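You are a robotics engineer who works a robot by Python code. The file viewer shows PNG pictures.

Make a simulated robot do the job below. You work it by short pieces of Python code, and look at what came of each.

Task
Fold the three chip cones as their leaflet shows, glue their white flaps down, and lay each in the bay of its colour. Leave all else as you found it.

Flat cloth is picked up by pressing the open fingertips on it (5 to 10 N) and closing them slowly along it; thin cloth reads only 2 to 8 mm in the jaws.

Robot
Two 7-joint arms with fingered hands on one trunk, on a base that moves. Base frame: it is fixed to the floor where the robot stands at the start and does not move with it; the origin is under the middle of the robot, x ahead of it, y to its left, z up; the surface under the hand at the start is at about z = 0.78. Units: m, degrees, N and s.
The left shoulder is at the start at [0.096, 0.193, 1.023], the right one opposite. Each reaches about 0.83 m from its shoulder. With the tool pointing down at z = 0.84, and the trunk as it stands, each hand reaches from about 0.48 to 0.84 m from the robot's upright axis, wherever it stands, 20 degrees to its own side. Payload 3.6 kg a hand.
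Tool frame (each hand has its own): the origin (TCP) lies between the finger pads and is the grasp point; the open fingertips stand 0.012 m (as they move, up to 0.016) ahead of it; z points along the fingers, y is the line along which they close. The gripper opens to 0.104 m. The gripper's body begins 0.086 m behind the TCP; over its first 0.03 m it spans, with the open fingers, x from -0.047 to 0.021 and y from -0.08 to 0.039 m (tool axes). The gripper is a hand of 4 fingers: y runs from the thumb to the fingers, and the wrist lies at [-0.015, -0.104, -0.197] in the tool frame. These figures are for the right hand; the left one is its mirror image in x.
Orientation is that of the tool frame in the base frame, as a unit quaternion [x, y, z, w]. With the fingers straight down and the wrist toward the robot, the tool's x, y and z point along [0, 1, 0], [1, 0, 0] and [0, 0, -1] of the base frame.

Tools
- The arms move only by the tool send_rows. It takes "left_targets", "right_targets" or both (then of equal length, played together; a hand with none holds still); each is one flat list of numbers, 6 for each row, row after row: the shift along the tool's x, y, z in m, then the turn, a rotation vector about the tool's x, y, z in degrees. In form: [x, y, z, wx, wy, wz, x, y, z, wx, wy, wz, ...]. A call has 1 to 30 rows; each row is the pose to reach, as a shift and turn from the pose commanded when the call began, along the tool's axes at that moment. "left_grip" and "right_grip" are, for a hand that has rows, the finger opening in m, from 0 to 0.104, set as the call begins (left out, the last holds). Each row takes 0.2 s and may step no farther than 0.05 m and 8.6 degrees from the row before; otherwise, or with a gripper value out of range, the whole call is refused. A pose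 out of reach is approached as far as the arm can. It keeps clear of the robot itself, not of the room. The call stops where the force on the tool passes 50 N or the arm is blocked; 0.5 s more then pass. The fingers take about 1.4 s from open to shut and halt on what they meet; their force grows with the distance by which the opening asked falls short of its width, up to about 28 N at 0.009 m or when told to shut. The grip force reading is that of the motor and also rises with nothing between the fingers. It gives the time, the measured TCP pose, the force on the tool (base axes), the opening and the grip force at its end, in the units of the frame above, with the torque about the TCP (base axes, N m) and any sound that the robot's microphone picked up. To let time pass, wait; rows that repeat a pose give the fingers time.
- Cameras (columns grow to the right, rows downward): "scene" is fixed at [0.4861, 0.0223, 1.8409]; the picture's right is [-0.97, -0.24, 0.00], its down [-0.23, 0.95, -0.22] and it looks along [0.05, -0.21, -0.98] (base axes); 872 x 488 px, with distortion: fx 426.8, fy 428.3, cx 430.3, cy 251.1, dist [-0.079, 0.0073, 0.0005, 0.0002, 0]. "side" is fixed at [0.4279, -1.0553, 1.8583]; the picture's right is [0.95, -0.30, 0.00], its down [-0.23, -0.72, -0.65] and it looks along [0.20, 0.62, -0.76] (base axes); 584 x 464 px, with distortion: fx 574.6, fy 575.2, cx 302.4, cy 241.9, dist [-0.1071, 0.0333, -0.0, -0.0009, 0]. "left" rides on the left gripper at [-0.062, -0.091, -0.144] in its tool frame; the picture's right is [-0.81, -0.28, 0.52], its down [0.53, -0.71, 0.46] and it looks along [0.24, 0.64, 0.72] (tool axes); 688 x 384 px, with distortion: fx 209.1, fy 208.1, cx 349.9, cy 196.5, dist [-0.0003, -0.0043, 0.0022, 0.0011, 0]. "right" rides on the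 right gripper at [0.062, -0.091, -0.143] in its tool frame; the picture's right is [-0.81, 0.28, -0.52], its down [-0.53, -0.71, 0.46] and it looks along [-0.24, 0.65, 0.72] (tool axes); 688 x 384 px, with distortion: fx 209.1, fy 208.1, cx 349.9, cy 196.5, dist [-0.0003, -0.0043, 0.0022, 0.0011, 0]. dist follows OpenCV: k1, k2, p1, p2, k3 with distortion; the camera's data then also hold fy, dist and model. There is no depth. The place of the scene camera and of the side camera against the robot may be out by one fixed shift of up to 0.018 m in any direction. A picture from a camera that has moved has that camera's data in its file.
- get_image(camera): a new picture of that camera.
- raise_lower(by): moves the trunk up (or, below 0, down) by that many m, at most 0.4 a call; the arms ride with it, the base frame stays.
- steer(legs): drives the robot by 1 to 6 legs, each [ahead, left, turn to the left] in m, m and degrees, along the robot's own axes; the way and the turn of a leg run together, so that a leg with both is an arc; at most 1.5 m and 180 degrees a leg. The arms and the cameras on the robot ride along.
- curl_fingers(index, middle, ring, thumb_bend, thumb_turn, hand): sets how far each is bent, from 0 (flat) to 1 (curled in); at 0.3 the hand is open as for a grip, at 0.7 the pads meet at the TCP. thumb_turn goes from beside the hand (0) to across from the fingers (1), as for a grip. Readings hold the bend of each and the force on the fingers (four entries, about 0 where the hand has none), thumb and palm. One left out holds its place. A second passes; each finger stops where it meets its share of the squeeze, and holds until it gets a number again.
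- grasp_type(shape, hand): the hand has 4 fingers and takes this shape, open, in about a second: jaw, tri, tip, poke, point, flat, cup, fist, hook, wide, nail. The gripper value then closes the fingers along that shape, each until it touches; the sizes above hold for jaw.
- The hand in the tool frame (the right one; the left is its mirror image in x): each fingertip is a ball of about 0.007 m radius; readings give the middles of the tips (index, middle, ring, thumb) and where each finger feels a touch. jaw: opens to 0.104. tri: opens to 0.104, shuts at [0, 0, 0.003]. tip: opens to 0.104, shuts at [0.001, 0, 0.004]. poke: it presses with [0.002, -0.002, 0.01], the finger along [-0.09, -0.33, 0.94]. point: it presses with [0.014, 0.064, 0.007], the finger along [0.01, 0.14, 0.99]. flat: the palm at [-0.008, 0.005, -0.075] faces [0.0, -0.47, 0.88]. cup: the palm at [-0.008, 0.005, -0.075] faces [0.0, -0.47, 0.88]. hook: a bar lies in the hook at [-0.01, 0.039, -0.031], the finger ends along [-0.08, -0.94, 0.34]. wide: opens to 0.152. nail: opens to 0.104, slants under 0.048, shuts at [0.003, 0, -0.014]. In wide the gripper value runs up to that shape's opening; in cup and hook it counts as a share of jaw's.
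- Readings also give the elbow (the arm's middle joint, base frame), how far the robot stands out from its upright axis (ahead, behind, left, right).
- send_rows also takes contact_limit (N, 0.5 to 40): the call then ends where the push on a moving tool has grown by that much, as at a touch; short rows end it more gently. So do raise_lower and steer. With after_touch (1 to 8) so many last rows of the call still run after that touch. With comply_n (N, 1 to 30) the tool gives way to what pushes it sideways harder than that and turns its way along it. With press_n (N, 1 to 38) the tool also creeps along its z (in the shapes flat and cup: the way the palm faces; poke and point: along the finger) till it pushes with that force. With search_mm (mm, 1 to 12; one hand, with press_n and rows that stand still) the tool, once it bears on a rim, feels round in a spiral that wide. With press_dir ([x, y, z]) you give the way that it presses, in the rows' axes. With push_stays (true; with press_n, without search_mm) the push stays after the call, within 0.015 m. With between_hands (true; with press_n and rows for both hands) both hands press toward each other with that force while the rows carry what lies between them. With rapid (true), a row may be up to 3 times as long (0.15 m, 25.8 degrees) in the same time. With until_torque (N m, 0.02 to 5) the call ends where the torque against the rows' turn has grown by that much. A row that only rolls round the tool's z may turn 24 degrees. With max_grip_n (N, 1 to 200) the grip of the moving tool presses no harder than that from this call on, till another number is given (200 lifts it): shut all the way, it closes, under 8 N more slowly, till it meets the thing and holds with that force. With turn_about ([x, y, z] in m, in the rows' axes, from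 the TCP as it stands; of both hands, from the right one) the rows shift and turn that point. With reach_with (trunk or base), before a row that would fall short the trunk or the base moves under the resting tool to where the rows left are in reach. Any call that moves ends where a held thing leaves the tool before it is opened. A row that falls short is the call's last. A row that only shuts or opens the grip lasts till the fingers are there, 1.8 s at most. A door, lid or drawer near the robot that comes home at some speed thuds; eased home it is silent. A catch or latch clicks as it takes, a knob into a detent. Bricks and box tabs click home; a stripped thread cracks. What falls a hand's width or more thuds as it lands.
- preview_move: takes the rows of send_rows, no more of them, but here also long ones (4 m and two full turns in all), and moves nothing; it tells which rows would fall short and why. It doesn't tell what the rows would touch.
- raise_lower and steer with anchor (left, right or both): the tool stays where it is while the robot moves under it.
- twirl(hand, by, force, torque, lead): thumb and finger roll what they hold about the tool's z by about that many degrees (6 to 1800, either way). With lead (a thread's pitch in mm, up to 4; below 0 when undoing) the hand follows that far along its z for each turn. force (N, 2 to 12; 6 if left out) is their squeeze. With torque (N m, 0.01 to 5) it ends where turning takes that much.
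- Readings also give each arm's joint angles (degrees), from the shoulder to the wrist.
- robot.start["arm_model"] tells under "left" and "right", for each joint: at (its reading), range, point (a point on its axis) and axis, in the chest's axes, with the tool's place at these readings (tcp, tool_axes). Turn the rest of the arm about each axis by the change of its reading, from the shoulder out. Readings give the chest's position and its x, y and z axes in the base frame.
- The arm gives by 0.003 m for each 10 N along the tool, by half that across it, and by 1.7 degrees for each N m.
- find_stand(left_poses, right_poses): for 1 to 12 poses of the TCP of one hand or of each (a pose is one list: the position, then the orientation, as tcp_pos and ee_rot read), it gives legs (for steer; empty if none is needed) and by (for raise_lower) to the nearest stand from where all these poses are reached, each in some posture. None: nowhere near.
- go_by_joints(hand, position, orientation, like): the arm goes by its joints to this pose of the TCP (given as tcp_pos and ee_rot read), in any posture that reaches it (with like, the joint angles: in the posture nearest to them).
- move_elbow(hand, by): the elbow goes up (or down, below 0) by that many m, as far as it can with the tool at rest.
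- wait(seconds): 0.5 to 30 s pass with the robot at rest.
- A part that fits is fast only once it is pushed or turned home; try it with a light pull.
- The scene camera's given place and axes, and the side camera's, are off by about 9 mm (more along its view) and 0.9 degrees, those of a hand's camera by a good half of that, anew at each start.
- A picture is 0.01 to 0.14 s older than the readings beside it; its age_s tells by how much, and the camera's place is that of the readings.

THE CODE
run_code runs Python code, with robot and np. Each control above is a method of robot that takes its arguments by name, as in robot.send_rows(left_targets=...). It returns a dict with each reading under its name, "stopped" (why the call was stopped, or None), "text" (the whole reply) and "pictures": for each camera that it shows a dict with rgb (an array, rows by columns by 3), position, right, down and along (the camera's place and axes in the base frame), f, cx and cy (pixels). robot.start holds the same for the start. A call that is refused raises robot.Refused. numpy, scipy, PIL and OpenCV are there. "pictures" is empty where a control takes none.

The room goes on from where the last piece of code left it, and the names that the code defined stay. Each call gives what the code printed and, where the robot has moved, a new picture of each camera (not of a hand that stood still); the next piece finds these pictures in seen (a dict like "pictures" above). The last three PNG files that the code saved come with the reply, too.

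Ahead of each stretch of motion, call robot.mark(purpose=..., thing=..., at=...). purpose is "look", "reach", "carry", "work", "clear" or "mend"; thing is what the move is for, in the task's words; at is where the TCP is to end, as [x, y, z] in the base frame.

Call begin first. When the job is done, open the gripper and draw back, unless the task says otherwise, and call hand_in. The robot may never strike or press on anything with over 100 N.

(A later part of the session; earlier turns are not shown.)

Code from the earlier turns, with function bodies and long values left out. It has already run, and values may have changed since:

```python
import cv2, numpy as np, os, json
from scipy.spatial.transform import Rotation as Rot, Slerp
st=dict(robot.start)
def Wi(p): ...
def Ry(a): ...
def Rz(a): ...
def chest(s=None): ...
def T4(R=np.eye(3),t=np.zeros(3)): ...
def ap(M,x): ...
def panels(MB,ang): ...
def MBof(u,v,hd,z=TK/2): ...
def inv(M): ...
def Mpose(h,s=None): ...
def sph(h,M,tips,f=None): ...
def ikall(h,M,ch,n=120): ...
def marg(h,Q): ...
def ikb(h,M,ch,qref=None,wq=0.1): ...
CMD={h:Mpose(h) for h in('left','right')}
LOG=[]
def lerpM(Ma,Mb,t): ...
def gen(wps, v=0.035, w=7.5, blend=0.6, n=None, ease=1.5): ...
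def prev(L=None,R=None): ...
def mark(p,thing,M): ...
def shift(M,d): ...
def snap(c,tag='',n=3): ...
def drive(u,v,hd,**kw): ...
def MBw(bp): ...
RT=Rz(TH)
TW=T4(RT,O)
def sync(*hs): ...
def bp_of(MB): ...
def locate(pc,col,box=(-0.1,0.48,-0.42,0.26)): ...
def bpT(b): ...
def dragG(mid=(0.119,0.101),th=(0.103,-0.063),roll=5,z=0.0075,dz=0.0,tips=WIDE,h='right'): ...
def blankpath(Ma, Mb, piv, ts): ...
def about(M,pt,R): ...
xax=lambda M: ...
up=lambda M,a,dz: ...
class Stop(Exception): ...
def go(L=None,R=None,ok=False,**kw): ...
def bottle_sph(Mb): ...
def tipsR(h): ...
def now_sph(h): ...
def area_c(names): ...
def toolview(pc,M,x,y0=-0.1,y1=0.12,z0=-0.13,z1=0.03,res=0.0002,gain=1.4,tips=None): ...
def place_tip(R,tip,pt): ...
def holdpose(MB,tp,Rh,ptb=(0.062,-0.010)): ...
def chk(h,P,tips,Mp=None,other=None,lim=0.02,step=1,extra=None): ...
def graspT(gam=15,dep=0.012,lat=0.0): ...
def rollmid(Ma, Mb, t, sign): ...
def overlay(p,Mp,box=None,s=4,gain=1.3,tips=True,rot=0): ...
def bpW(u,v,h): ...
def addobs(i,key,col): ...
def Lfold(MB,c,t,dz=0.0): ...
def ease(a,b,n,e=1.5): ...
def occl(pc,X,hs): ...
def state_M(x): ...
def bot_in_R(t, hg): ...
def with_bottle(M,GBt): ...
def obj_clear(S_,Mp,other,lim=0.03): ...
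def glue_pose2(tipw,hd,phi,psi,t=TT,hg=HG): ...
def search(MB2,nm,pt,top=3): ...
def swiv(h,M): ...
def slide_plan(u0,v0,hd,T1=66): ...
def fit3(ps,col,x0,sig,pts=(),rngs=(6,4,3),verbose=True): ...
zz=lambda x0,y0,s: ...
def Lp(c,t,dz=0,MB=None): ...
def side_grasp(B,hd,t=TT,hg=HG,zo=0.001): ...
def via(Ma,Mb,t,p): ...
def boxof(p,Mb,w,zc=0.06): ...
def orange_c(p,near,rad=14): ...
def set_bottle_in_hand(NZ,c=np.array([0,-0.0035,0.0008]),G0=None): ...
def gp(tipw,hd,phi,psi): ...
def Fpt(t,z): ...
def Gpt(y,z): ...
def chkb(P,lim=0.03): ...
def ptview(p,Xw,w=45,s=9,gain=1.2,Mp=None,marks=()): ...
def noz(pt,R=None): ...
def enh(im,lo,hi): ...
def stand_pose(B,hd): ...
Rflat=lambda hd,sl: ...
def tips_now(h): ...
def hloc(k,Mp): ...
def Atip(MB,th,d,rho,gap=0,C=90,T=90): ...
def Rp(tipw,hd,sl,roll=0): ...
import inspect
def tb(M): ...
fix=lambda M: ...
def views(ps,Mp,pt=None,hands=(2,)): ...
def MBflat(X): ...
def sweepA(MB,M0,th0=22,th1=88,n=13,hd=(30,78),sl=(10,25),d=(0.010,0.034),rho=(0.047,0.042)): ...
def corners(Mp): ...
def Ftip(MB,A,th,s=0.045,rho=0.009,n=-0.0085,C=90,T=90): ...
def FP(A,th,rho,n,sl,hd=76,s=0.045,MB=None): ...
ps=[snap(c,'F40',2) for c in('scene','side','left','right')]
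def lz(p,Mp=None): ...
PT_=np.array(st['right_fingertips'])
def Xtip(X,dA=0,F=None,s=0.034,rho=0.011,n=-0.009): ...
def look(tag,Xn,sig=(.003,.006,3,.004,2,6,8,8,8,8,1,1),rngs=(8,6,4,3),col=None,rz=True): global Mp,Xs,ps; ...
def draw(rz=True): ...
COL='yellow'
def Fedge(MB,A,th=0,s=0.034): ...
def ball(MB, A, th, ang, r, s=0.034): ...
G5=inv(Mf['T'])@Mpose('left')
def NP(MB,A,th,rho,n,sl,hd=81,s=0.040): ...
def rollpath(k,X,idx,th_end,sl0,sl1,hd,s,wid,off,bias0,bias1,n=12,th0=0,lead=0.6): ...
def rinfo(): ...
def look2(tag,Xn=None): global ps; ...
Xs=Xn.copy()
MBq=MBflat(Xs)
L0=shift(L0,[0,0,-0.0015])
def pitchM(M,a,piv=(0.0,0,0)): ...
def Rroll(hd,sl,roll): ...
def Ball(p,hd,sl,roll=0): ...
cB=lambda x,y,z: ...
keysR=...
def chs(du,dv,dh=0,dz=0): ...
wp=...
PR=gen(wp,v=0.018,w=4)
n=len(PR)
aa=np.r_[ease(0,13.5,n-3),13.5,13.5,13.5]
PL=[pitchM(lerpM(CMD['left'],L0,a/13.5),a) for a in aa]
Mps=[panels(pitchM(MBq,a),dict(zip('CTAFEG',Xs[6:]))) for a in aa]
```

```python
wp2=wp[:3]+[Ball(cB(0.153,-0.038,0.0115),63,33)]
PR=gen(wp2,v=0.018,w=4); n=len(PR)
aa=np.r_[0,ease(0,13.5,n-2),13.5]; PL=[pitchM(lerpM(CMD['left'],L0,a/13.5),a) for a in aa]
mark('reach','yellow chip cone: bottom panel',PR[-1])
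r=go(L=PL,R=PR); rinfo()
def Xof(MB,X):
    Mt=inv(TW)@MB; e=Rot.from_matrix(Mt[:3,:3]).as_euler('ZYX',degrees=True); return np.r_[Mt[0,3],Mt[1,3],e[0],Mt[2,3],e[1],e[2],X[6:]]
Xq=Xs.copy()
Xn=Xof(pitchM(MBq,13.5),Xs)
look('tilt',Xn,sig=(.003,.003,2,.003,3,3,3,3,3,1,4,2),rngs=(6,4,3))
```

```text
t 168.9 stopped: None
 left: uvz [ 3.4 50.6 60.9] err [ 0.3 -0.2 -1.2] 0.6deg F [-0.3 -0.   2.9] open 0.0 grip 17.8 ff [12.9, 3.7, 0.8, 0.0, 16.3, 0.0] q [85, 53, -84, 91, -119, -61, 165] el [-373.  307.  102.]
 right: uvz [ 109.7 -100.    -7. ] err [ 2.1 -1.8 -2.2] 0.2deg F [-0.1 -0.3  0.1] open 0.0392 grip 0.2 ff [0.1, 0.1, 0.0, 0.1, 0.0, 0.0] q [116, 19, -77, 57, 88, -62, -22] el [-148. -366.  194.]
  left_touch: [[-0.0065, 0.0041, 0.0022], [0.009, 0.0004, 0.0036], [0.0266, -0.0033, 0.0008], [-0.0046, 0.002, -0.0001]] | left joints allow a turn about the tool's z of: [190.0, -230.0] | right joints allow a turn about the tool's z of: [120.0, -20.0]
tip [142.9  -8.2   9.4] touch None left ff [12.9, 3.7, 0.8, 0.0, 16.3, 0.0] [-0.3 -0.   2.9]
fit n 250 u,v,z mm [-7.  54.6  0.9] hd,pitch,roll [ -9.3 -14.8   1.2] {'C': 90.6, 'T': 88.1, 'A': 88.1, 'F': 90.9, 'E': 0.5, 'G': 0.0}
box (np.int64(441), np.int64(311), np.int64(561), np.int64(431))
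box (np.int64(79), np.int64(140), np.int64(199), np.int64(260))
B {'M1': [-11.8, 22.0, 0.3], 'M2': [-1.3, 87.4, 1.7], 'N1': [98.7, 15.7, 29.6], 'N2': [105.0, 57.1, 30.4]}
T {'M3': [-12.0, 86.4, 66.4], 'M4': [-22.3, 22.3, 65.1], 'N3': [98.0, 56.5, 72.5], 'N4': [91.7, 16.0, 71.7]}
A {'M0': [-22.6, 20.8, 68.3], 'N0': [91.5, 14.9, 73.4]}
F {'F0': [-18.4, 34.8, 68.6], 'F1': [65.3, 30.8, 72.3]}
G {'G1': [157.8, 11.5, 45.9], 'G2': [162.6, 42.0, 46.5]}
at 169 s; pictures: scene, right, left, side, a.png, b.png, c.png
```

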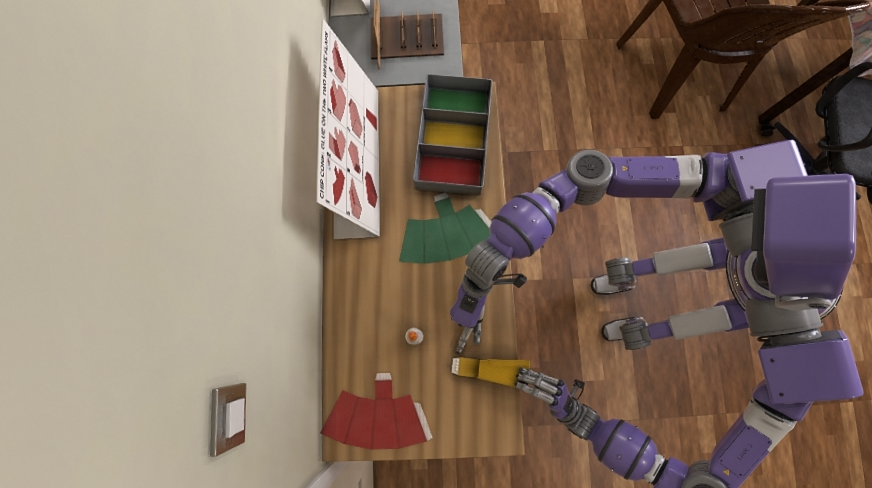

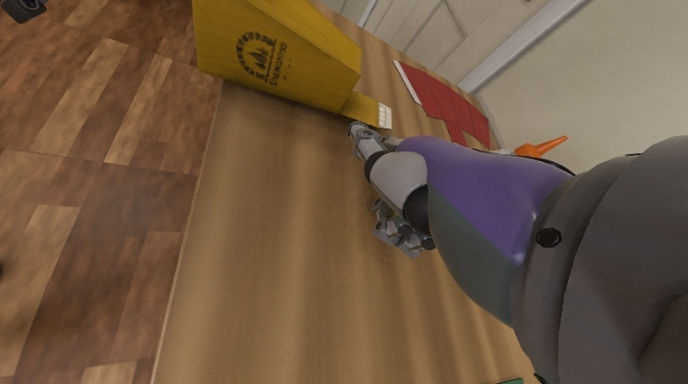

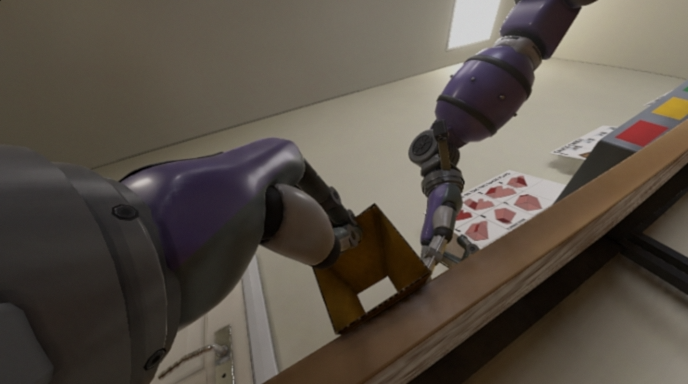

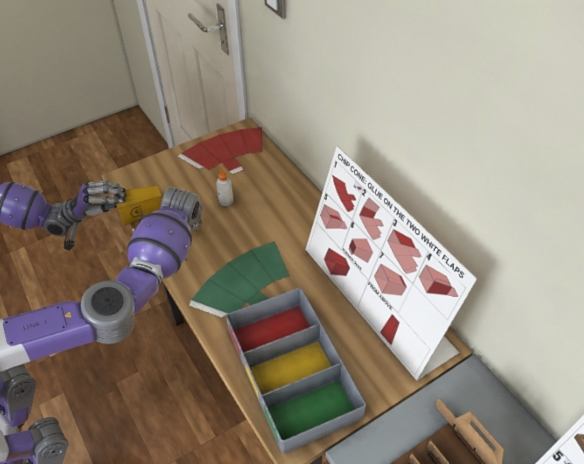

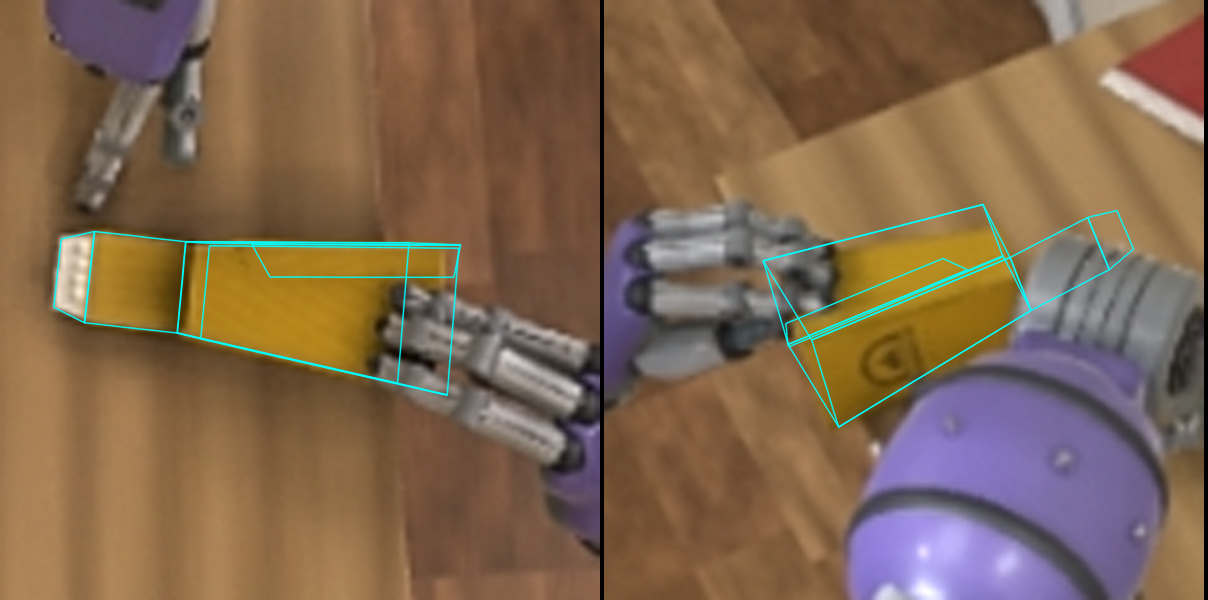

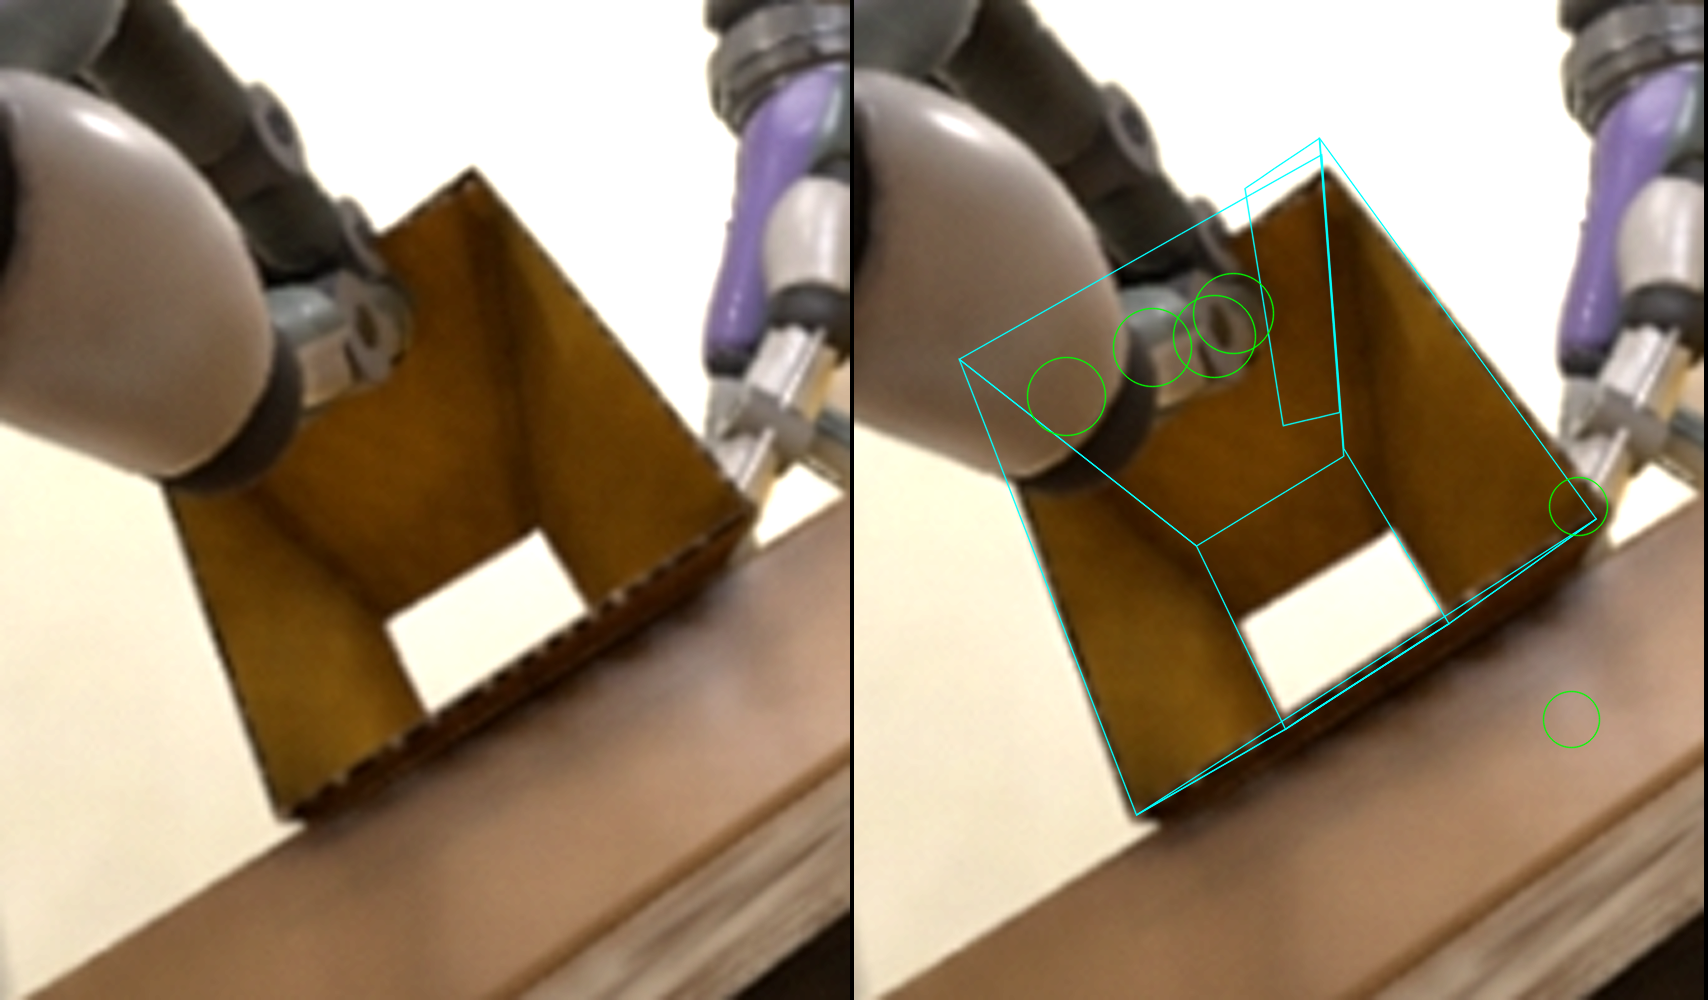

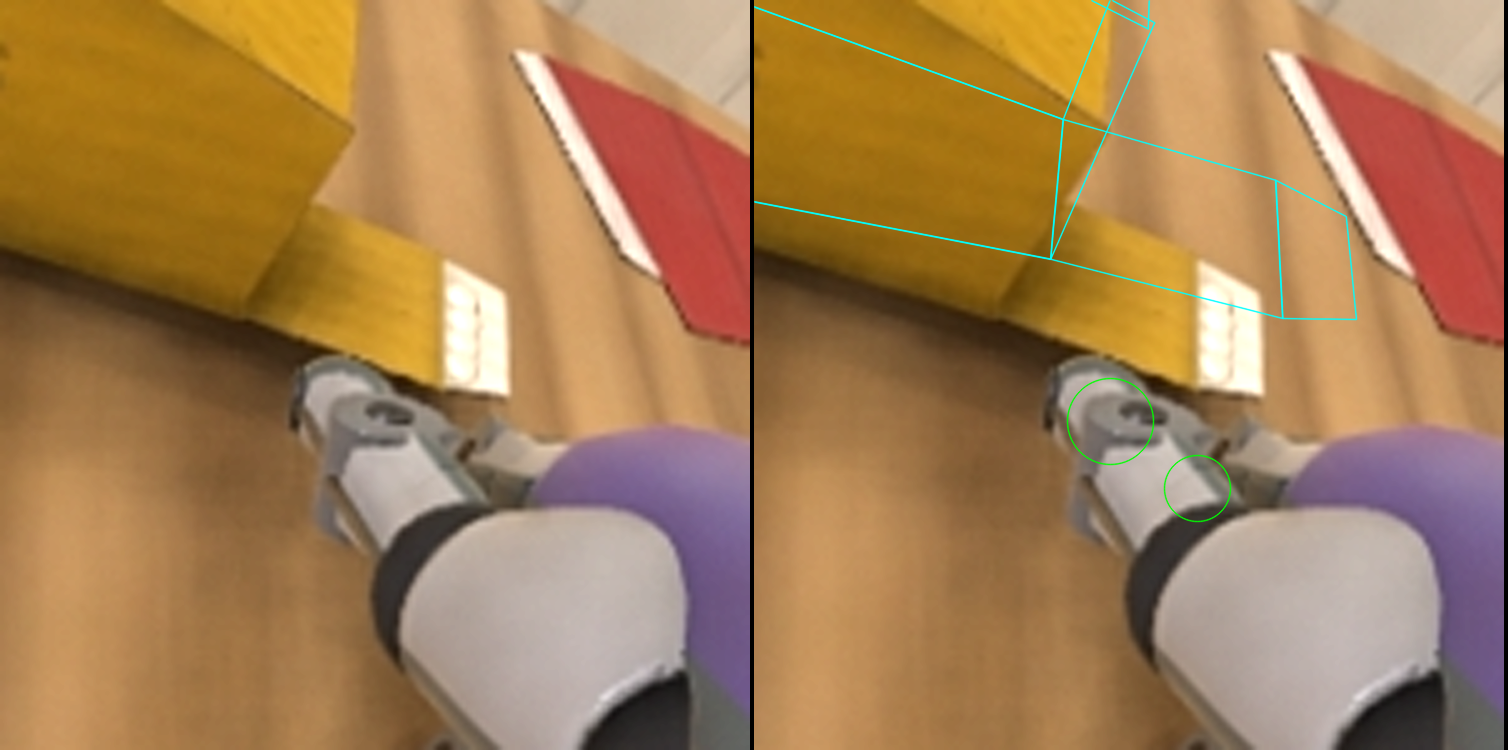

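```python
zl=zz(280,170,5); zr=zz(290,50,5)
pts=[(2,'B','M2',zl(280,815)),(2,'B','M1',zl(757,513)),(2,'C','N3',zl(385,625)),(2,'T','N4',zl(540,528)),(2,'A','M0',zl(472,168)),
(3,'B','N1',zr(245,316)),(3,'A','N0',zr(354,130)),(3,'G','G1',zr(511,397)),(3,'G','G2',zr(506,297)),(3,'E','E2',zr(444,257)),(3,'E','E1',zr(443,390))]
Xs=fit3(ps,COL,Xn,(.005,.005,3,.005,10,4,4,4,4,1,4,2),pts=pts,rngs=(2.5,)); Mp=state_M(Xs); draw()
print(inv(Mp['T'])@Mpose('left')); print(G5); print(st['left_fingertips'],st['left_wrist_torque'])
```

```text
fit n 394 u,v,z mm [-12.7  55.1  -0.8] hd,pitch,roll [-8.2 -6.3  1.3] {'C': 92.5, 'T': 89.0, 'A': 89.0, 'F': 91.1, 'E': 0.9, 'G': 0.1}
box (np.int64(441), np.int64(311), np.int64(561), np.int64(431))
box (np.int64(79), np.int64(143), np.int64(199), np.int64(263))
B {'M1': [-17.0, 22.4, -1.5], 'M2': [-7.5, 87.9, 0.0], 'N1': [96.8, 17.6, 11.2], 'N2': [102.4, 59.2, 12.2]}
T {'M3': [-9.1, 83.0, 65.4], 'M4': [-18.2, 18.9, 60.9], 'N3': [101.2, 56.0, 54.7], 'N4': [95.7, 15.5, 51.8]}
A {'M0': [-17.6, 20.4, 67.3], 'N0': [96.1, 16.4, 55.6]}
F {'F0': [-13.6, 34.5, 67.1], 'F1': [69.7, 31.9, 58.5]}
G {'G1': [157.6, 14.3, 19.1], 'G2': [161.9, 44.9, 19.8]}
[[-0.082  -0.0859  0.9929  0.0424]
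 [-0.9788  0.1943 -0.064   0.1184]
 [-0.1874 -0.9772 -0.1001  0.0009]
 [ 0.      0.      0.      1.    ]]
[[-0.0749  0.0227  0.9969  0.0436]
 [-0.9822  0.171  -0.0777  0.1221]
 [-0.1722 -0.985   0.0094  0.0027]
 [ 0.      0.      0.      1.    ]]
[[-0.006, 0.0042, 0.0056], [0.0094, 0.0049, 0.0028], [0.0265, 0.0032, -0.0004], [-0.0037, -0.0012, 0.0001]] [0.05, 0.01, 0.0]
at 169 s; pictures: a.png, b.png, c.png
```

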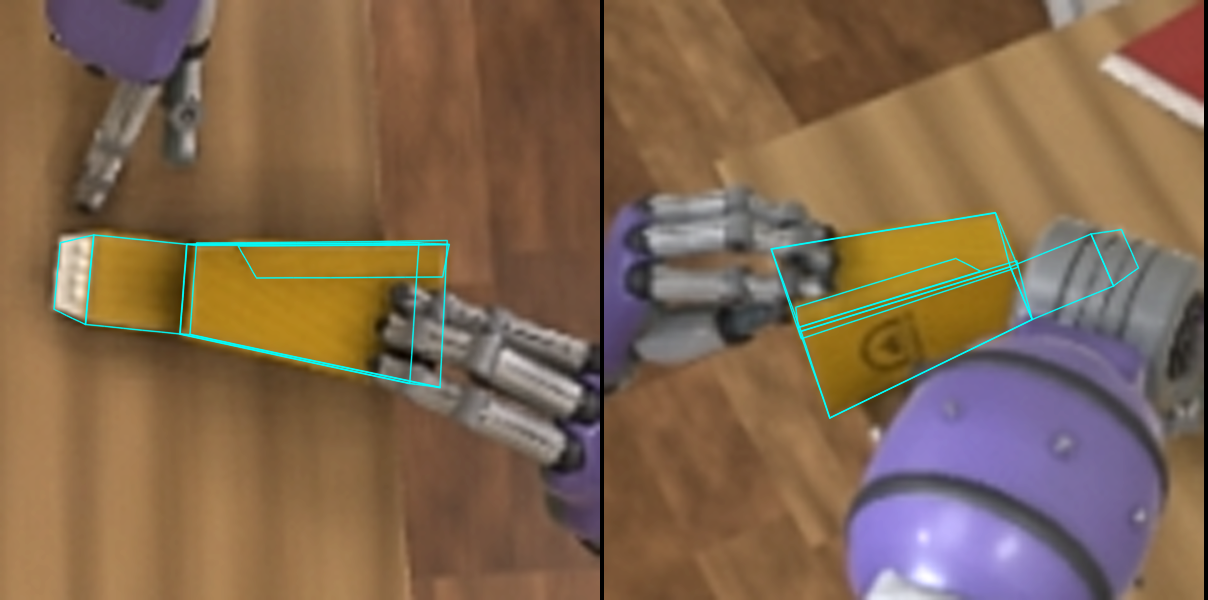

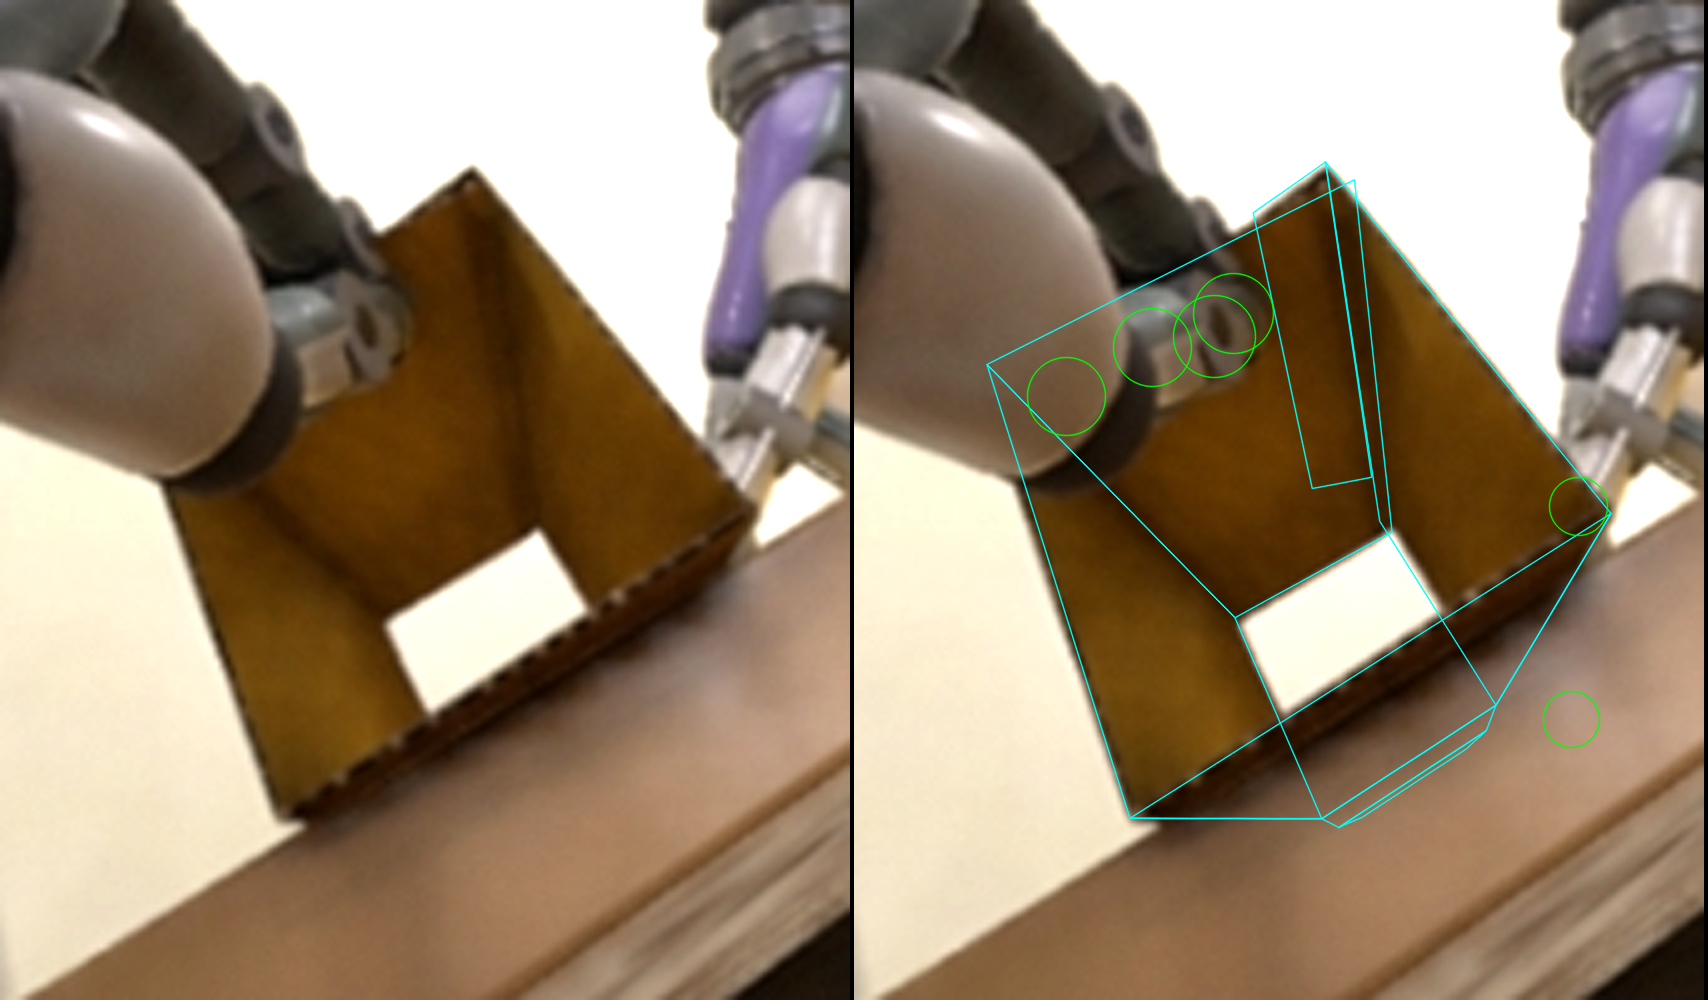

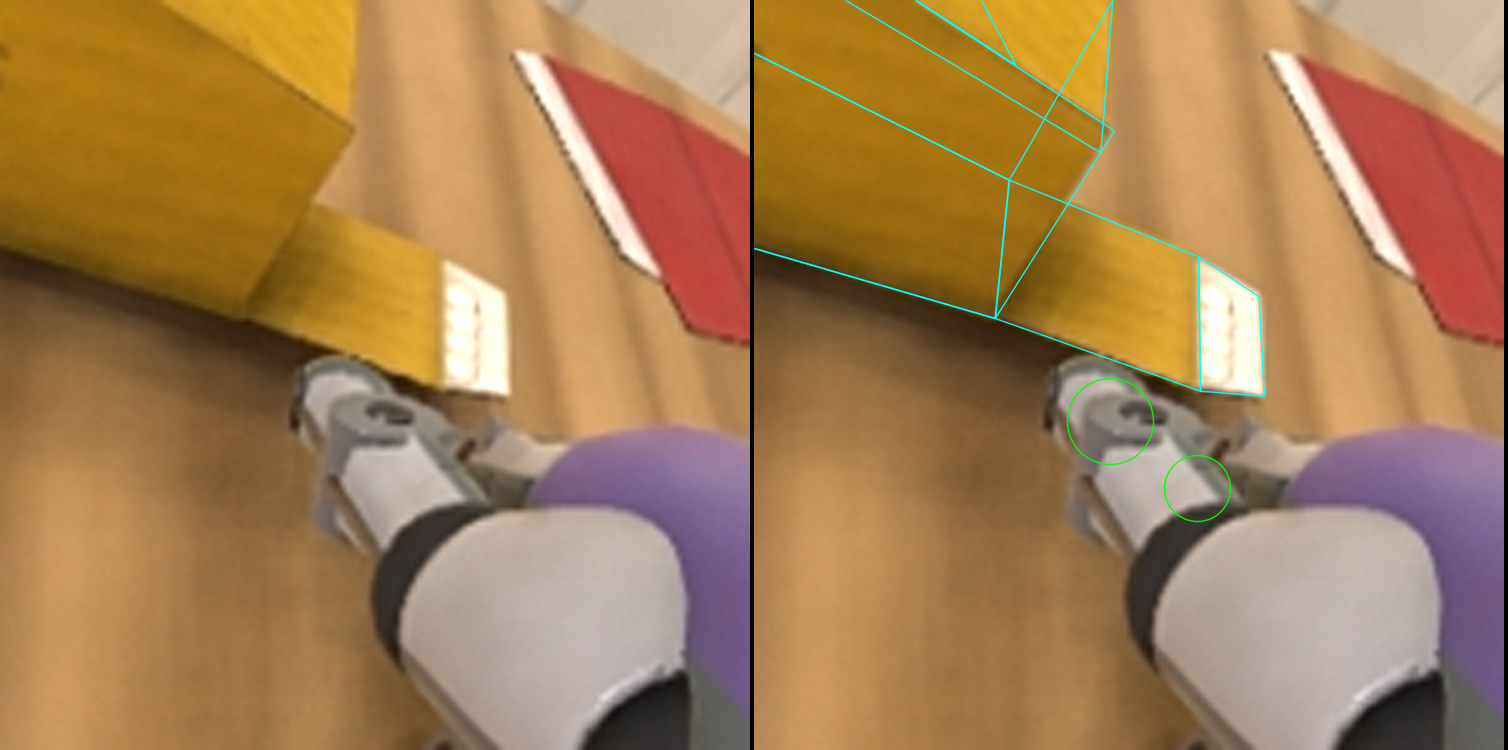

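```python
Lc=CMD['left']; L1=shift(Lc,[0.002,0,0.009]); sync('right')
MBn=MBof(Xs[0],Xs[1],Xs[2],0.001); cB=lambda x,y,z,MB=None: ap(MBn if MB is None else MB,[x,y,z-0.001])
Mu=Ball(cB(0.158,-0.014,0.011),63,33); print(Wi(ap(Mu,PT_[0]))*1e3)
PL=gen([Lc,L1],n=3); PR=[CMD['right']]+gen([CMD['right'],Mu],n=4)
mark('reach','yellow chip cone: bottom panel',PR[-1])
r=go(L=PL,R=PR); rinfo()
look2('under')
```

```text
[141.7089  18.5894  11.    ]
t 170.3 stopped: None
 left: uvz [ 5.6 50.9 71.5] err [0.4 0.1 0.4] 0.7deg F [-0.4  0.6  0.4] open 0.0 grip 17.9 ff [12.4, 3.7, 0.6, 0.0, 16.6, 0.0] q [85, 53, -83, 93, -118, -60, 165] el [-372.  307.  105.]
 right: uvz [106.8 -71.8  -4.1] err [-1.6  2.4  1.2] 0.5deg F [ 0.4 -0.4  0.6] open 0.0393 grip 0.0 ff [0.4, 0.0, 0.0, 0.1, 0.1, 0.0] q [117, 15, -77, 54, 87, -62, -20] el [-146. -336.  196.]
  left_touch: [[-0.0063, 0.0044, 0.0054], [0.0092, 0.0001, 0.0035], [0.026, -0.0032, 0.0], [-0.004, 0.0019, 0.0]] | right_touch: [[0.0152, 0.0897, -0.0406], -, -, -] | left joints allow a turn about the tool's z of: [190.0, -230.0] | right joints allow a turn about the tool's z of: [110.0, -20.0]
tip [140.   20.2  11.9] touch [[0.0152, 0.0897, -0.0406], None, None, None] left ff [12.4, 3.7, 0.6, 0.0, 16.6, 0.0] [-0.4  0.6  0.4]
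box (np.int64(451), np.int64(321), np.int64(551), np.int64(421))
box (np.int64(89), np.int64(153), np.int64(189), np.int64(253))
at 170 s; pictures: scene, right, left, side, a.png, b.png, c.png
```

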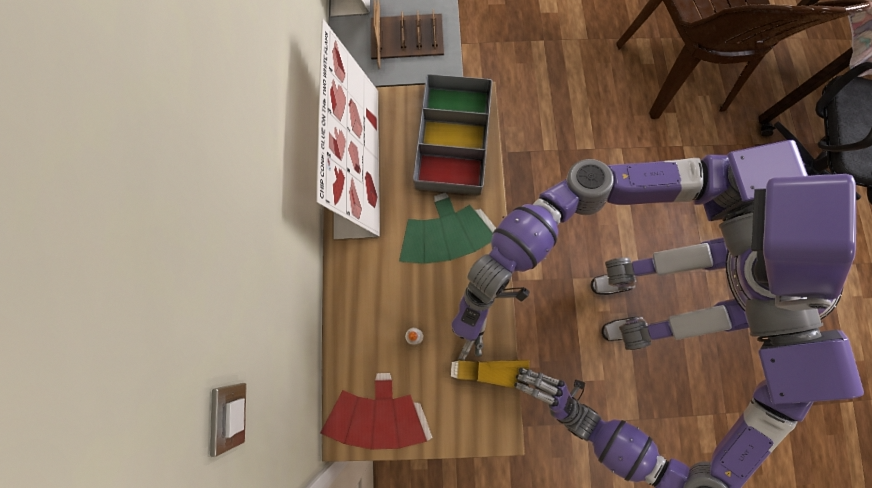

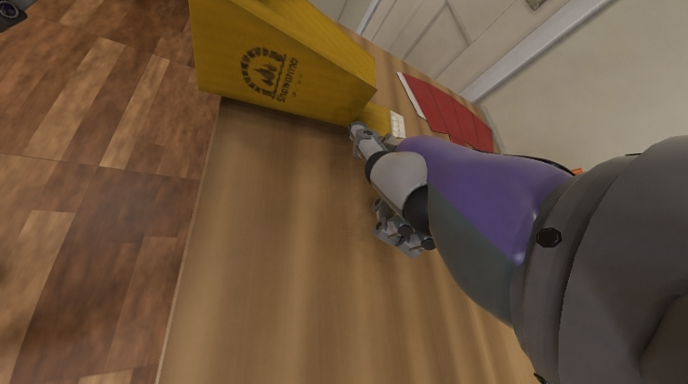

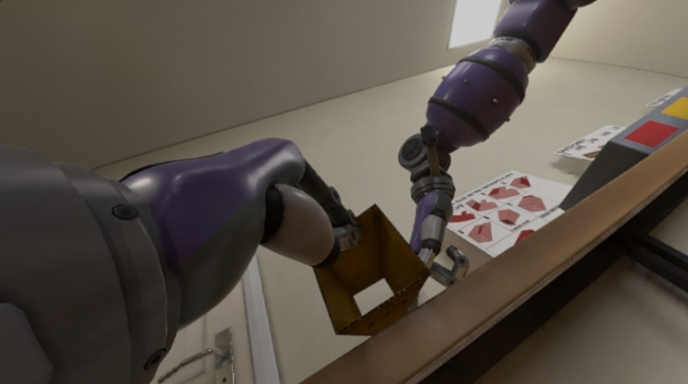

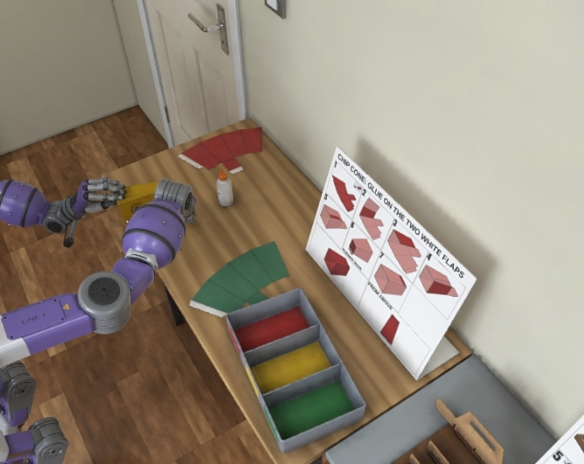

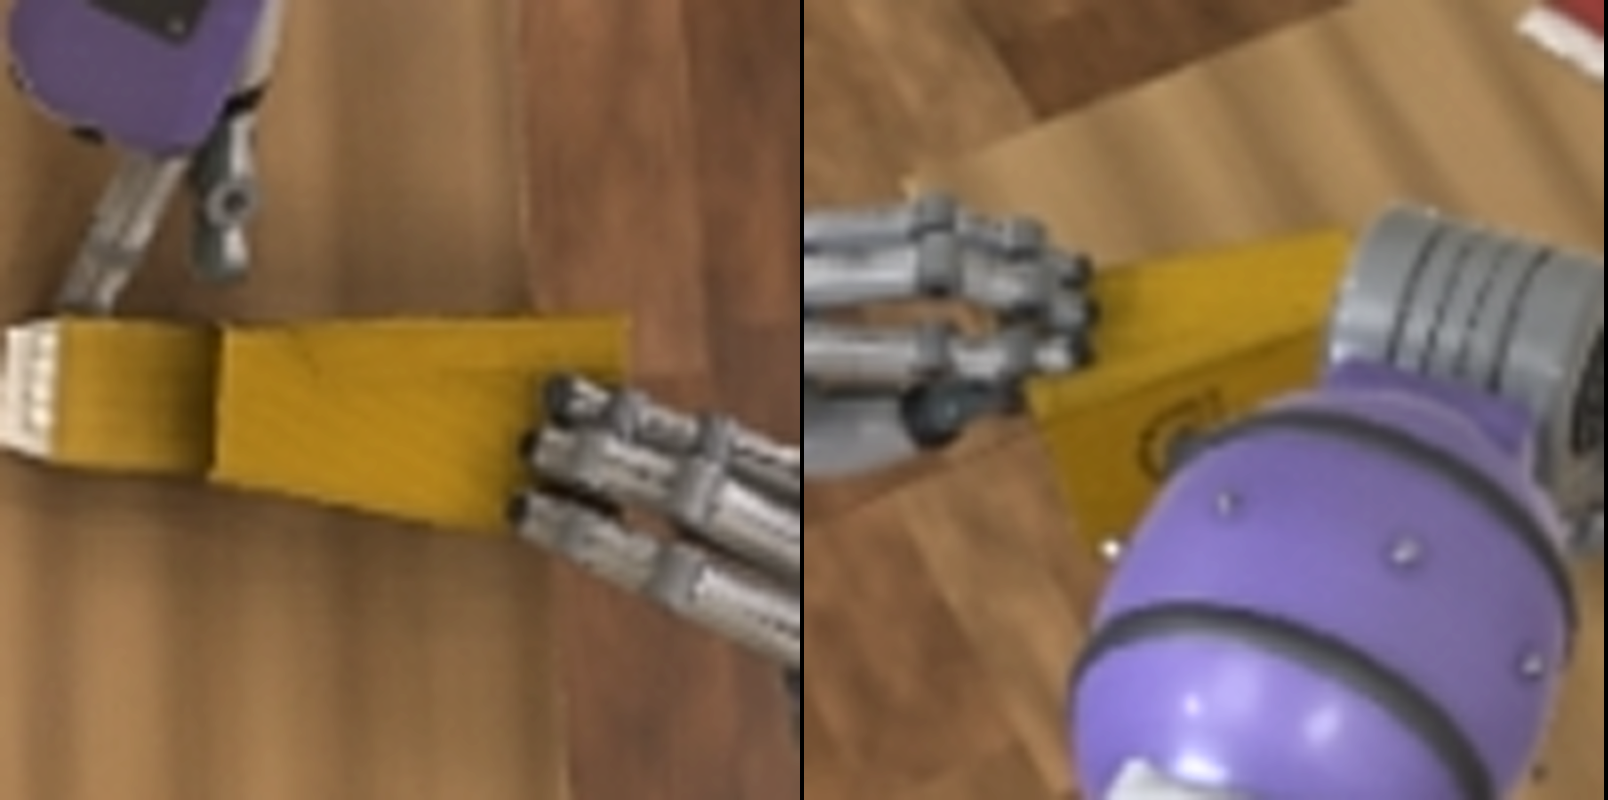

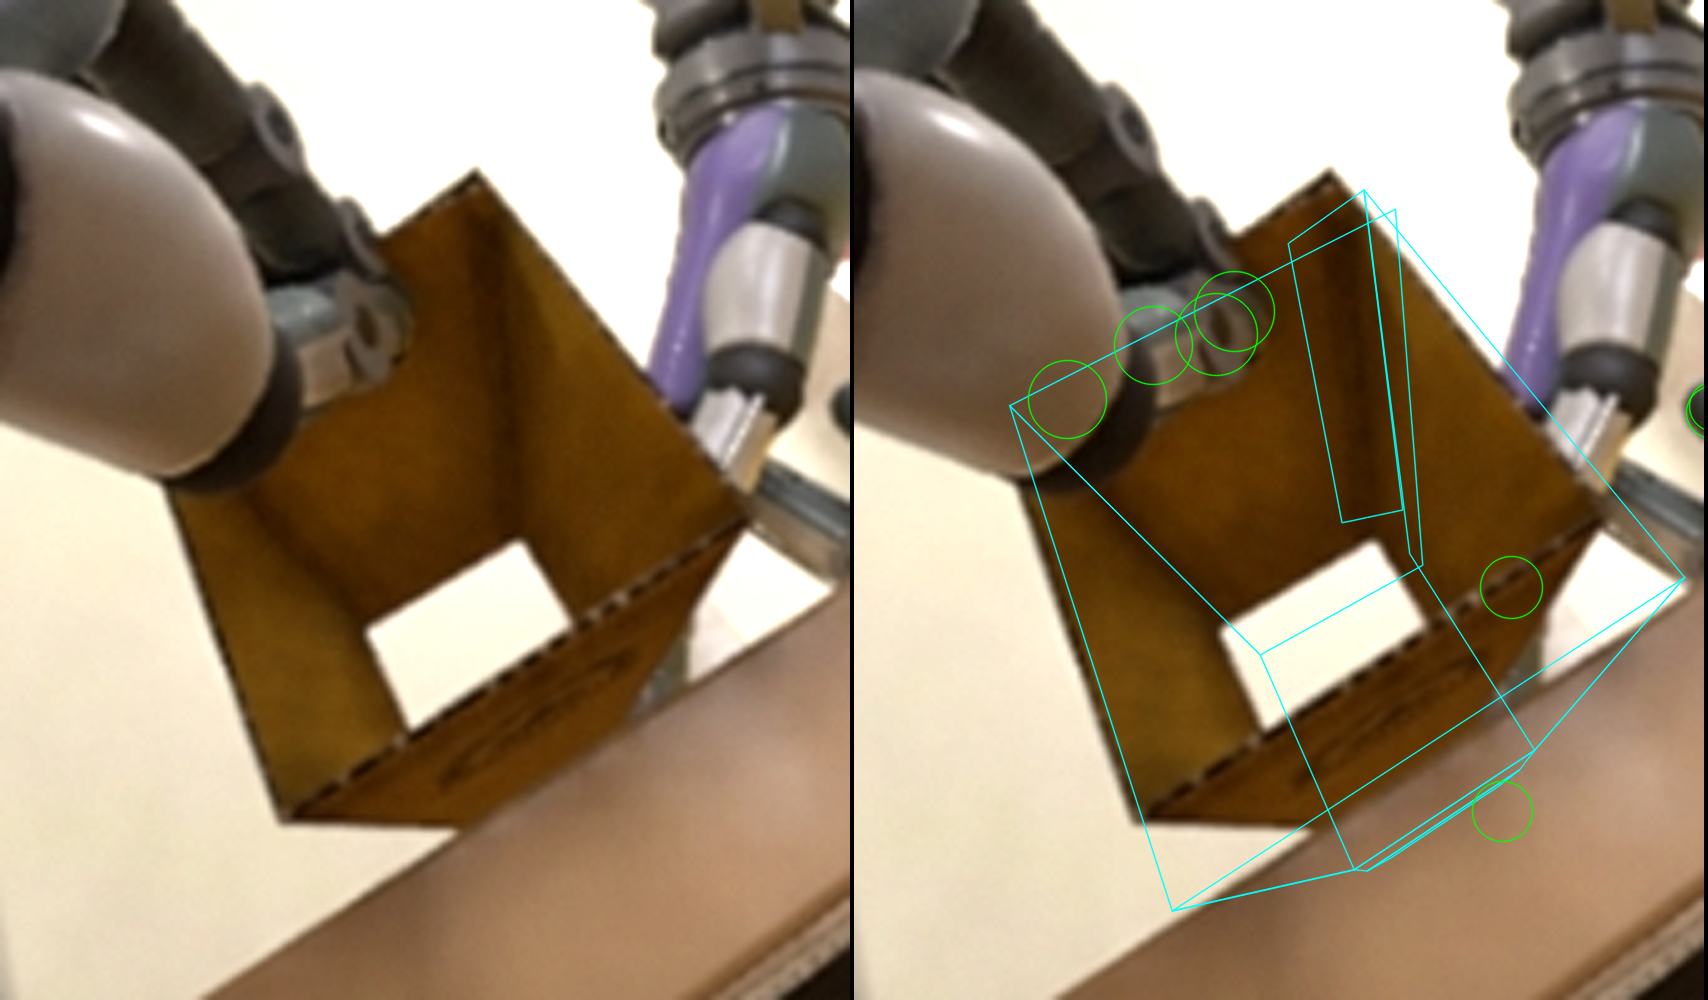

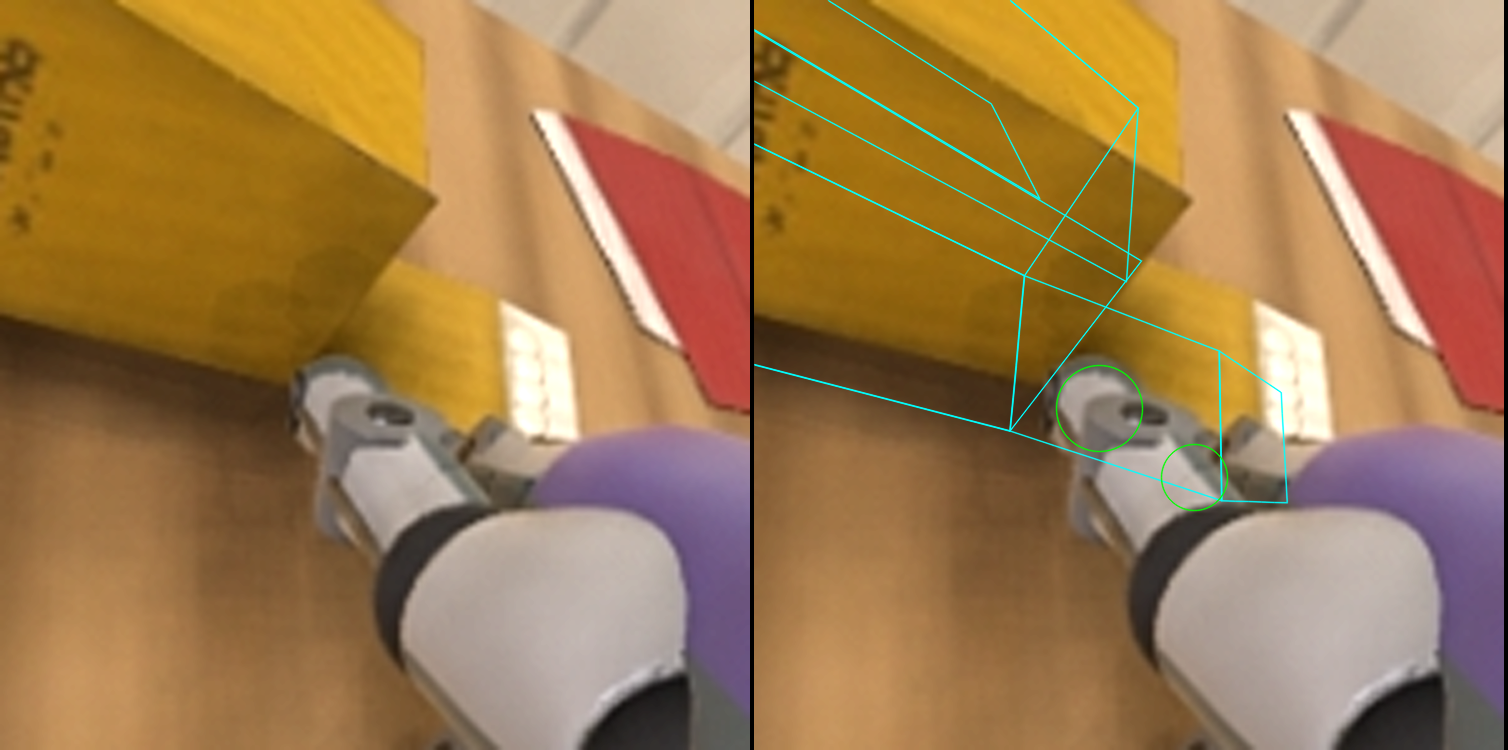

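```python
sync()
Ld=about(L0,L0[:3,3],RT@Ry(1.0)@RT.T); Ld=shift(Ld,[-0.002,0,0])
mid=shift(lerpM(CMD['left'],Ld,0.6),[0,0,0.002])
PL=gen([CMD['left'],mid,Ld],n=8)
MBe=MBof(-0.006,0.057,-8.5,0.001)
Mr=Ball(cB(0.156,-0.013,0.0165,MBe),63,32); print(Wi(ap(Mr,PT_[0]))*1e3)
PR=gen([CMD['right'],Mr],n=8)
mark('work','yellow chip cone: fold bottom up',PR[-1])
r=go(L=PL,R=PR); rinfo()
Xn=np.array([-0.006,0.057,-8.5,0.001,0,0,90,89,89,91,35,0.])
def look3(tag,Xn,sig,rngs=(6,4,3),pts=()):
    global ps,Xs,Mp
    if tag: ps=[snap(c,tag,2) for c in('scene','side','left','right')]
    Xs=fit3(ps,COL,Xn,sig,rngs=rngs,pts=pts); Mp=state_M(Xs); draw()
look3('E35',Xn,(.004,.003,2,.001,2,1,3,3,3,1,8,2))
```

```text
[146.365   21.0845  16.5   ]
t 172.4 stopped: None
 left: uvz [15.4 50.  60.8] err [-0.2 -0.8  1.2] 0.7deg F [-1.3  0.7  4.4] open 0.0 grip 18.0 ff [12.6, 3.3, 3.5, 0.0, 15.8, 0.0] q [87, 57, -82, 99, -110, -47, 166] el [-384.  322.  118.]
 right: uvz [113.8 -72.2  -0.3] err [ 0.6 -0.8  1.2] 0.5deg F [ 0.  -0.2 -0.2] open 0.0392 grip 0.5 ff [0.7, 0.0, 0.0, 0.1, 0.1, 0.1] q [117, 14, -76, 51, 88, -62, -24] el [-145. -335.  196.]
  left_touch: [[-0.0058, 0.0038, 0.0054], [0.0086, 0.0014, 0.0042], [0.0262, -0.0025, 0.0004], [-0.0033, 0.0021, -0.0007]] | right_touch: [[0.0167, 0.0937, -0.0324], -, -, -] | left joints allow a turn about the tool's z of: [120.0, -210.0] | right joints allow a turn about the tool's z of: [110.0, -20.0]
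tip [146.2  19.7  17.5] touch [[0.0167, 0.0937, -0.0324], None, None, None] left ff [12.6, 3.3, 3.5, 0.0, 15.8, 0.0] [-1.3  0.7  4.4]
fit n 354 u,v,z mm [-8.7 55.3  1.6] hd,pitch,roll [-5.5  1.4  0.3] {'C': 90.0, 'T': 87.8, 'A': 88.2, 'F': 91.0, 'E': 38.3, 'G': -0.1}
box (np.int64(437), np.int64(312), np.int64(557), np.int64(432))
box (np.int64(82), np.int64(143), np.int64(202), np.int64(263))
B {'M1': [-11.5, 22.5, 1.4], 'M2': [-5.0, 88.4, 1.7], 'N1': [103.0, 23.0, -1.3], 'N2': [106.8, 64.8, -1.1]}
T {'M3': [3.0, 86.5, 66.8], 'M4': [-3.3, 21.9, 67.6], 'N3': [111.8, 63.6, 41.3], 'N4': [108.1, 22.8, 41.8]}
A {'M0': [-2.9, 19.9, 69.6], 'N0': [108.3, 21.4, 42.7]}
F {'F0': [0.4, 34.2, 69.1], 'F1': [81.9, 35.6, 49.4]}
G {'G1': [152.1, 23.4, 35.5], 'G2': [155.1, 54.2, 35.8]}
at 173 s; pictures: scene, right, left, side, a.png, b.png, c.png
```

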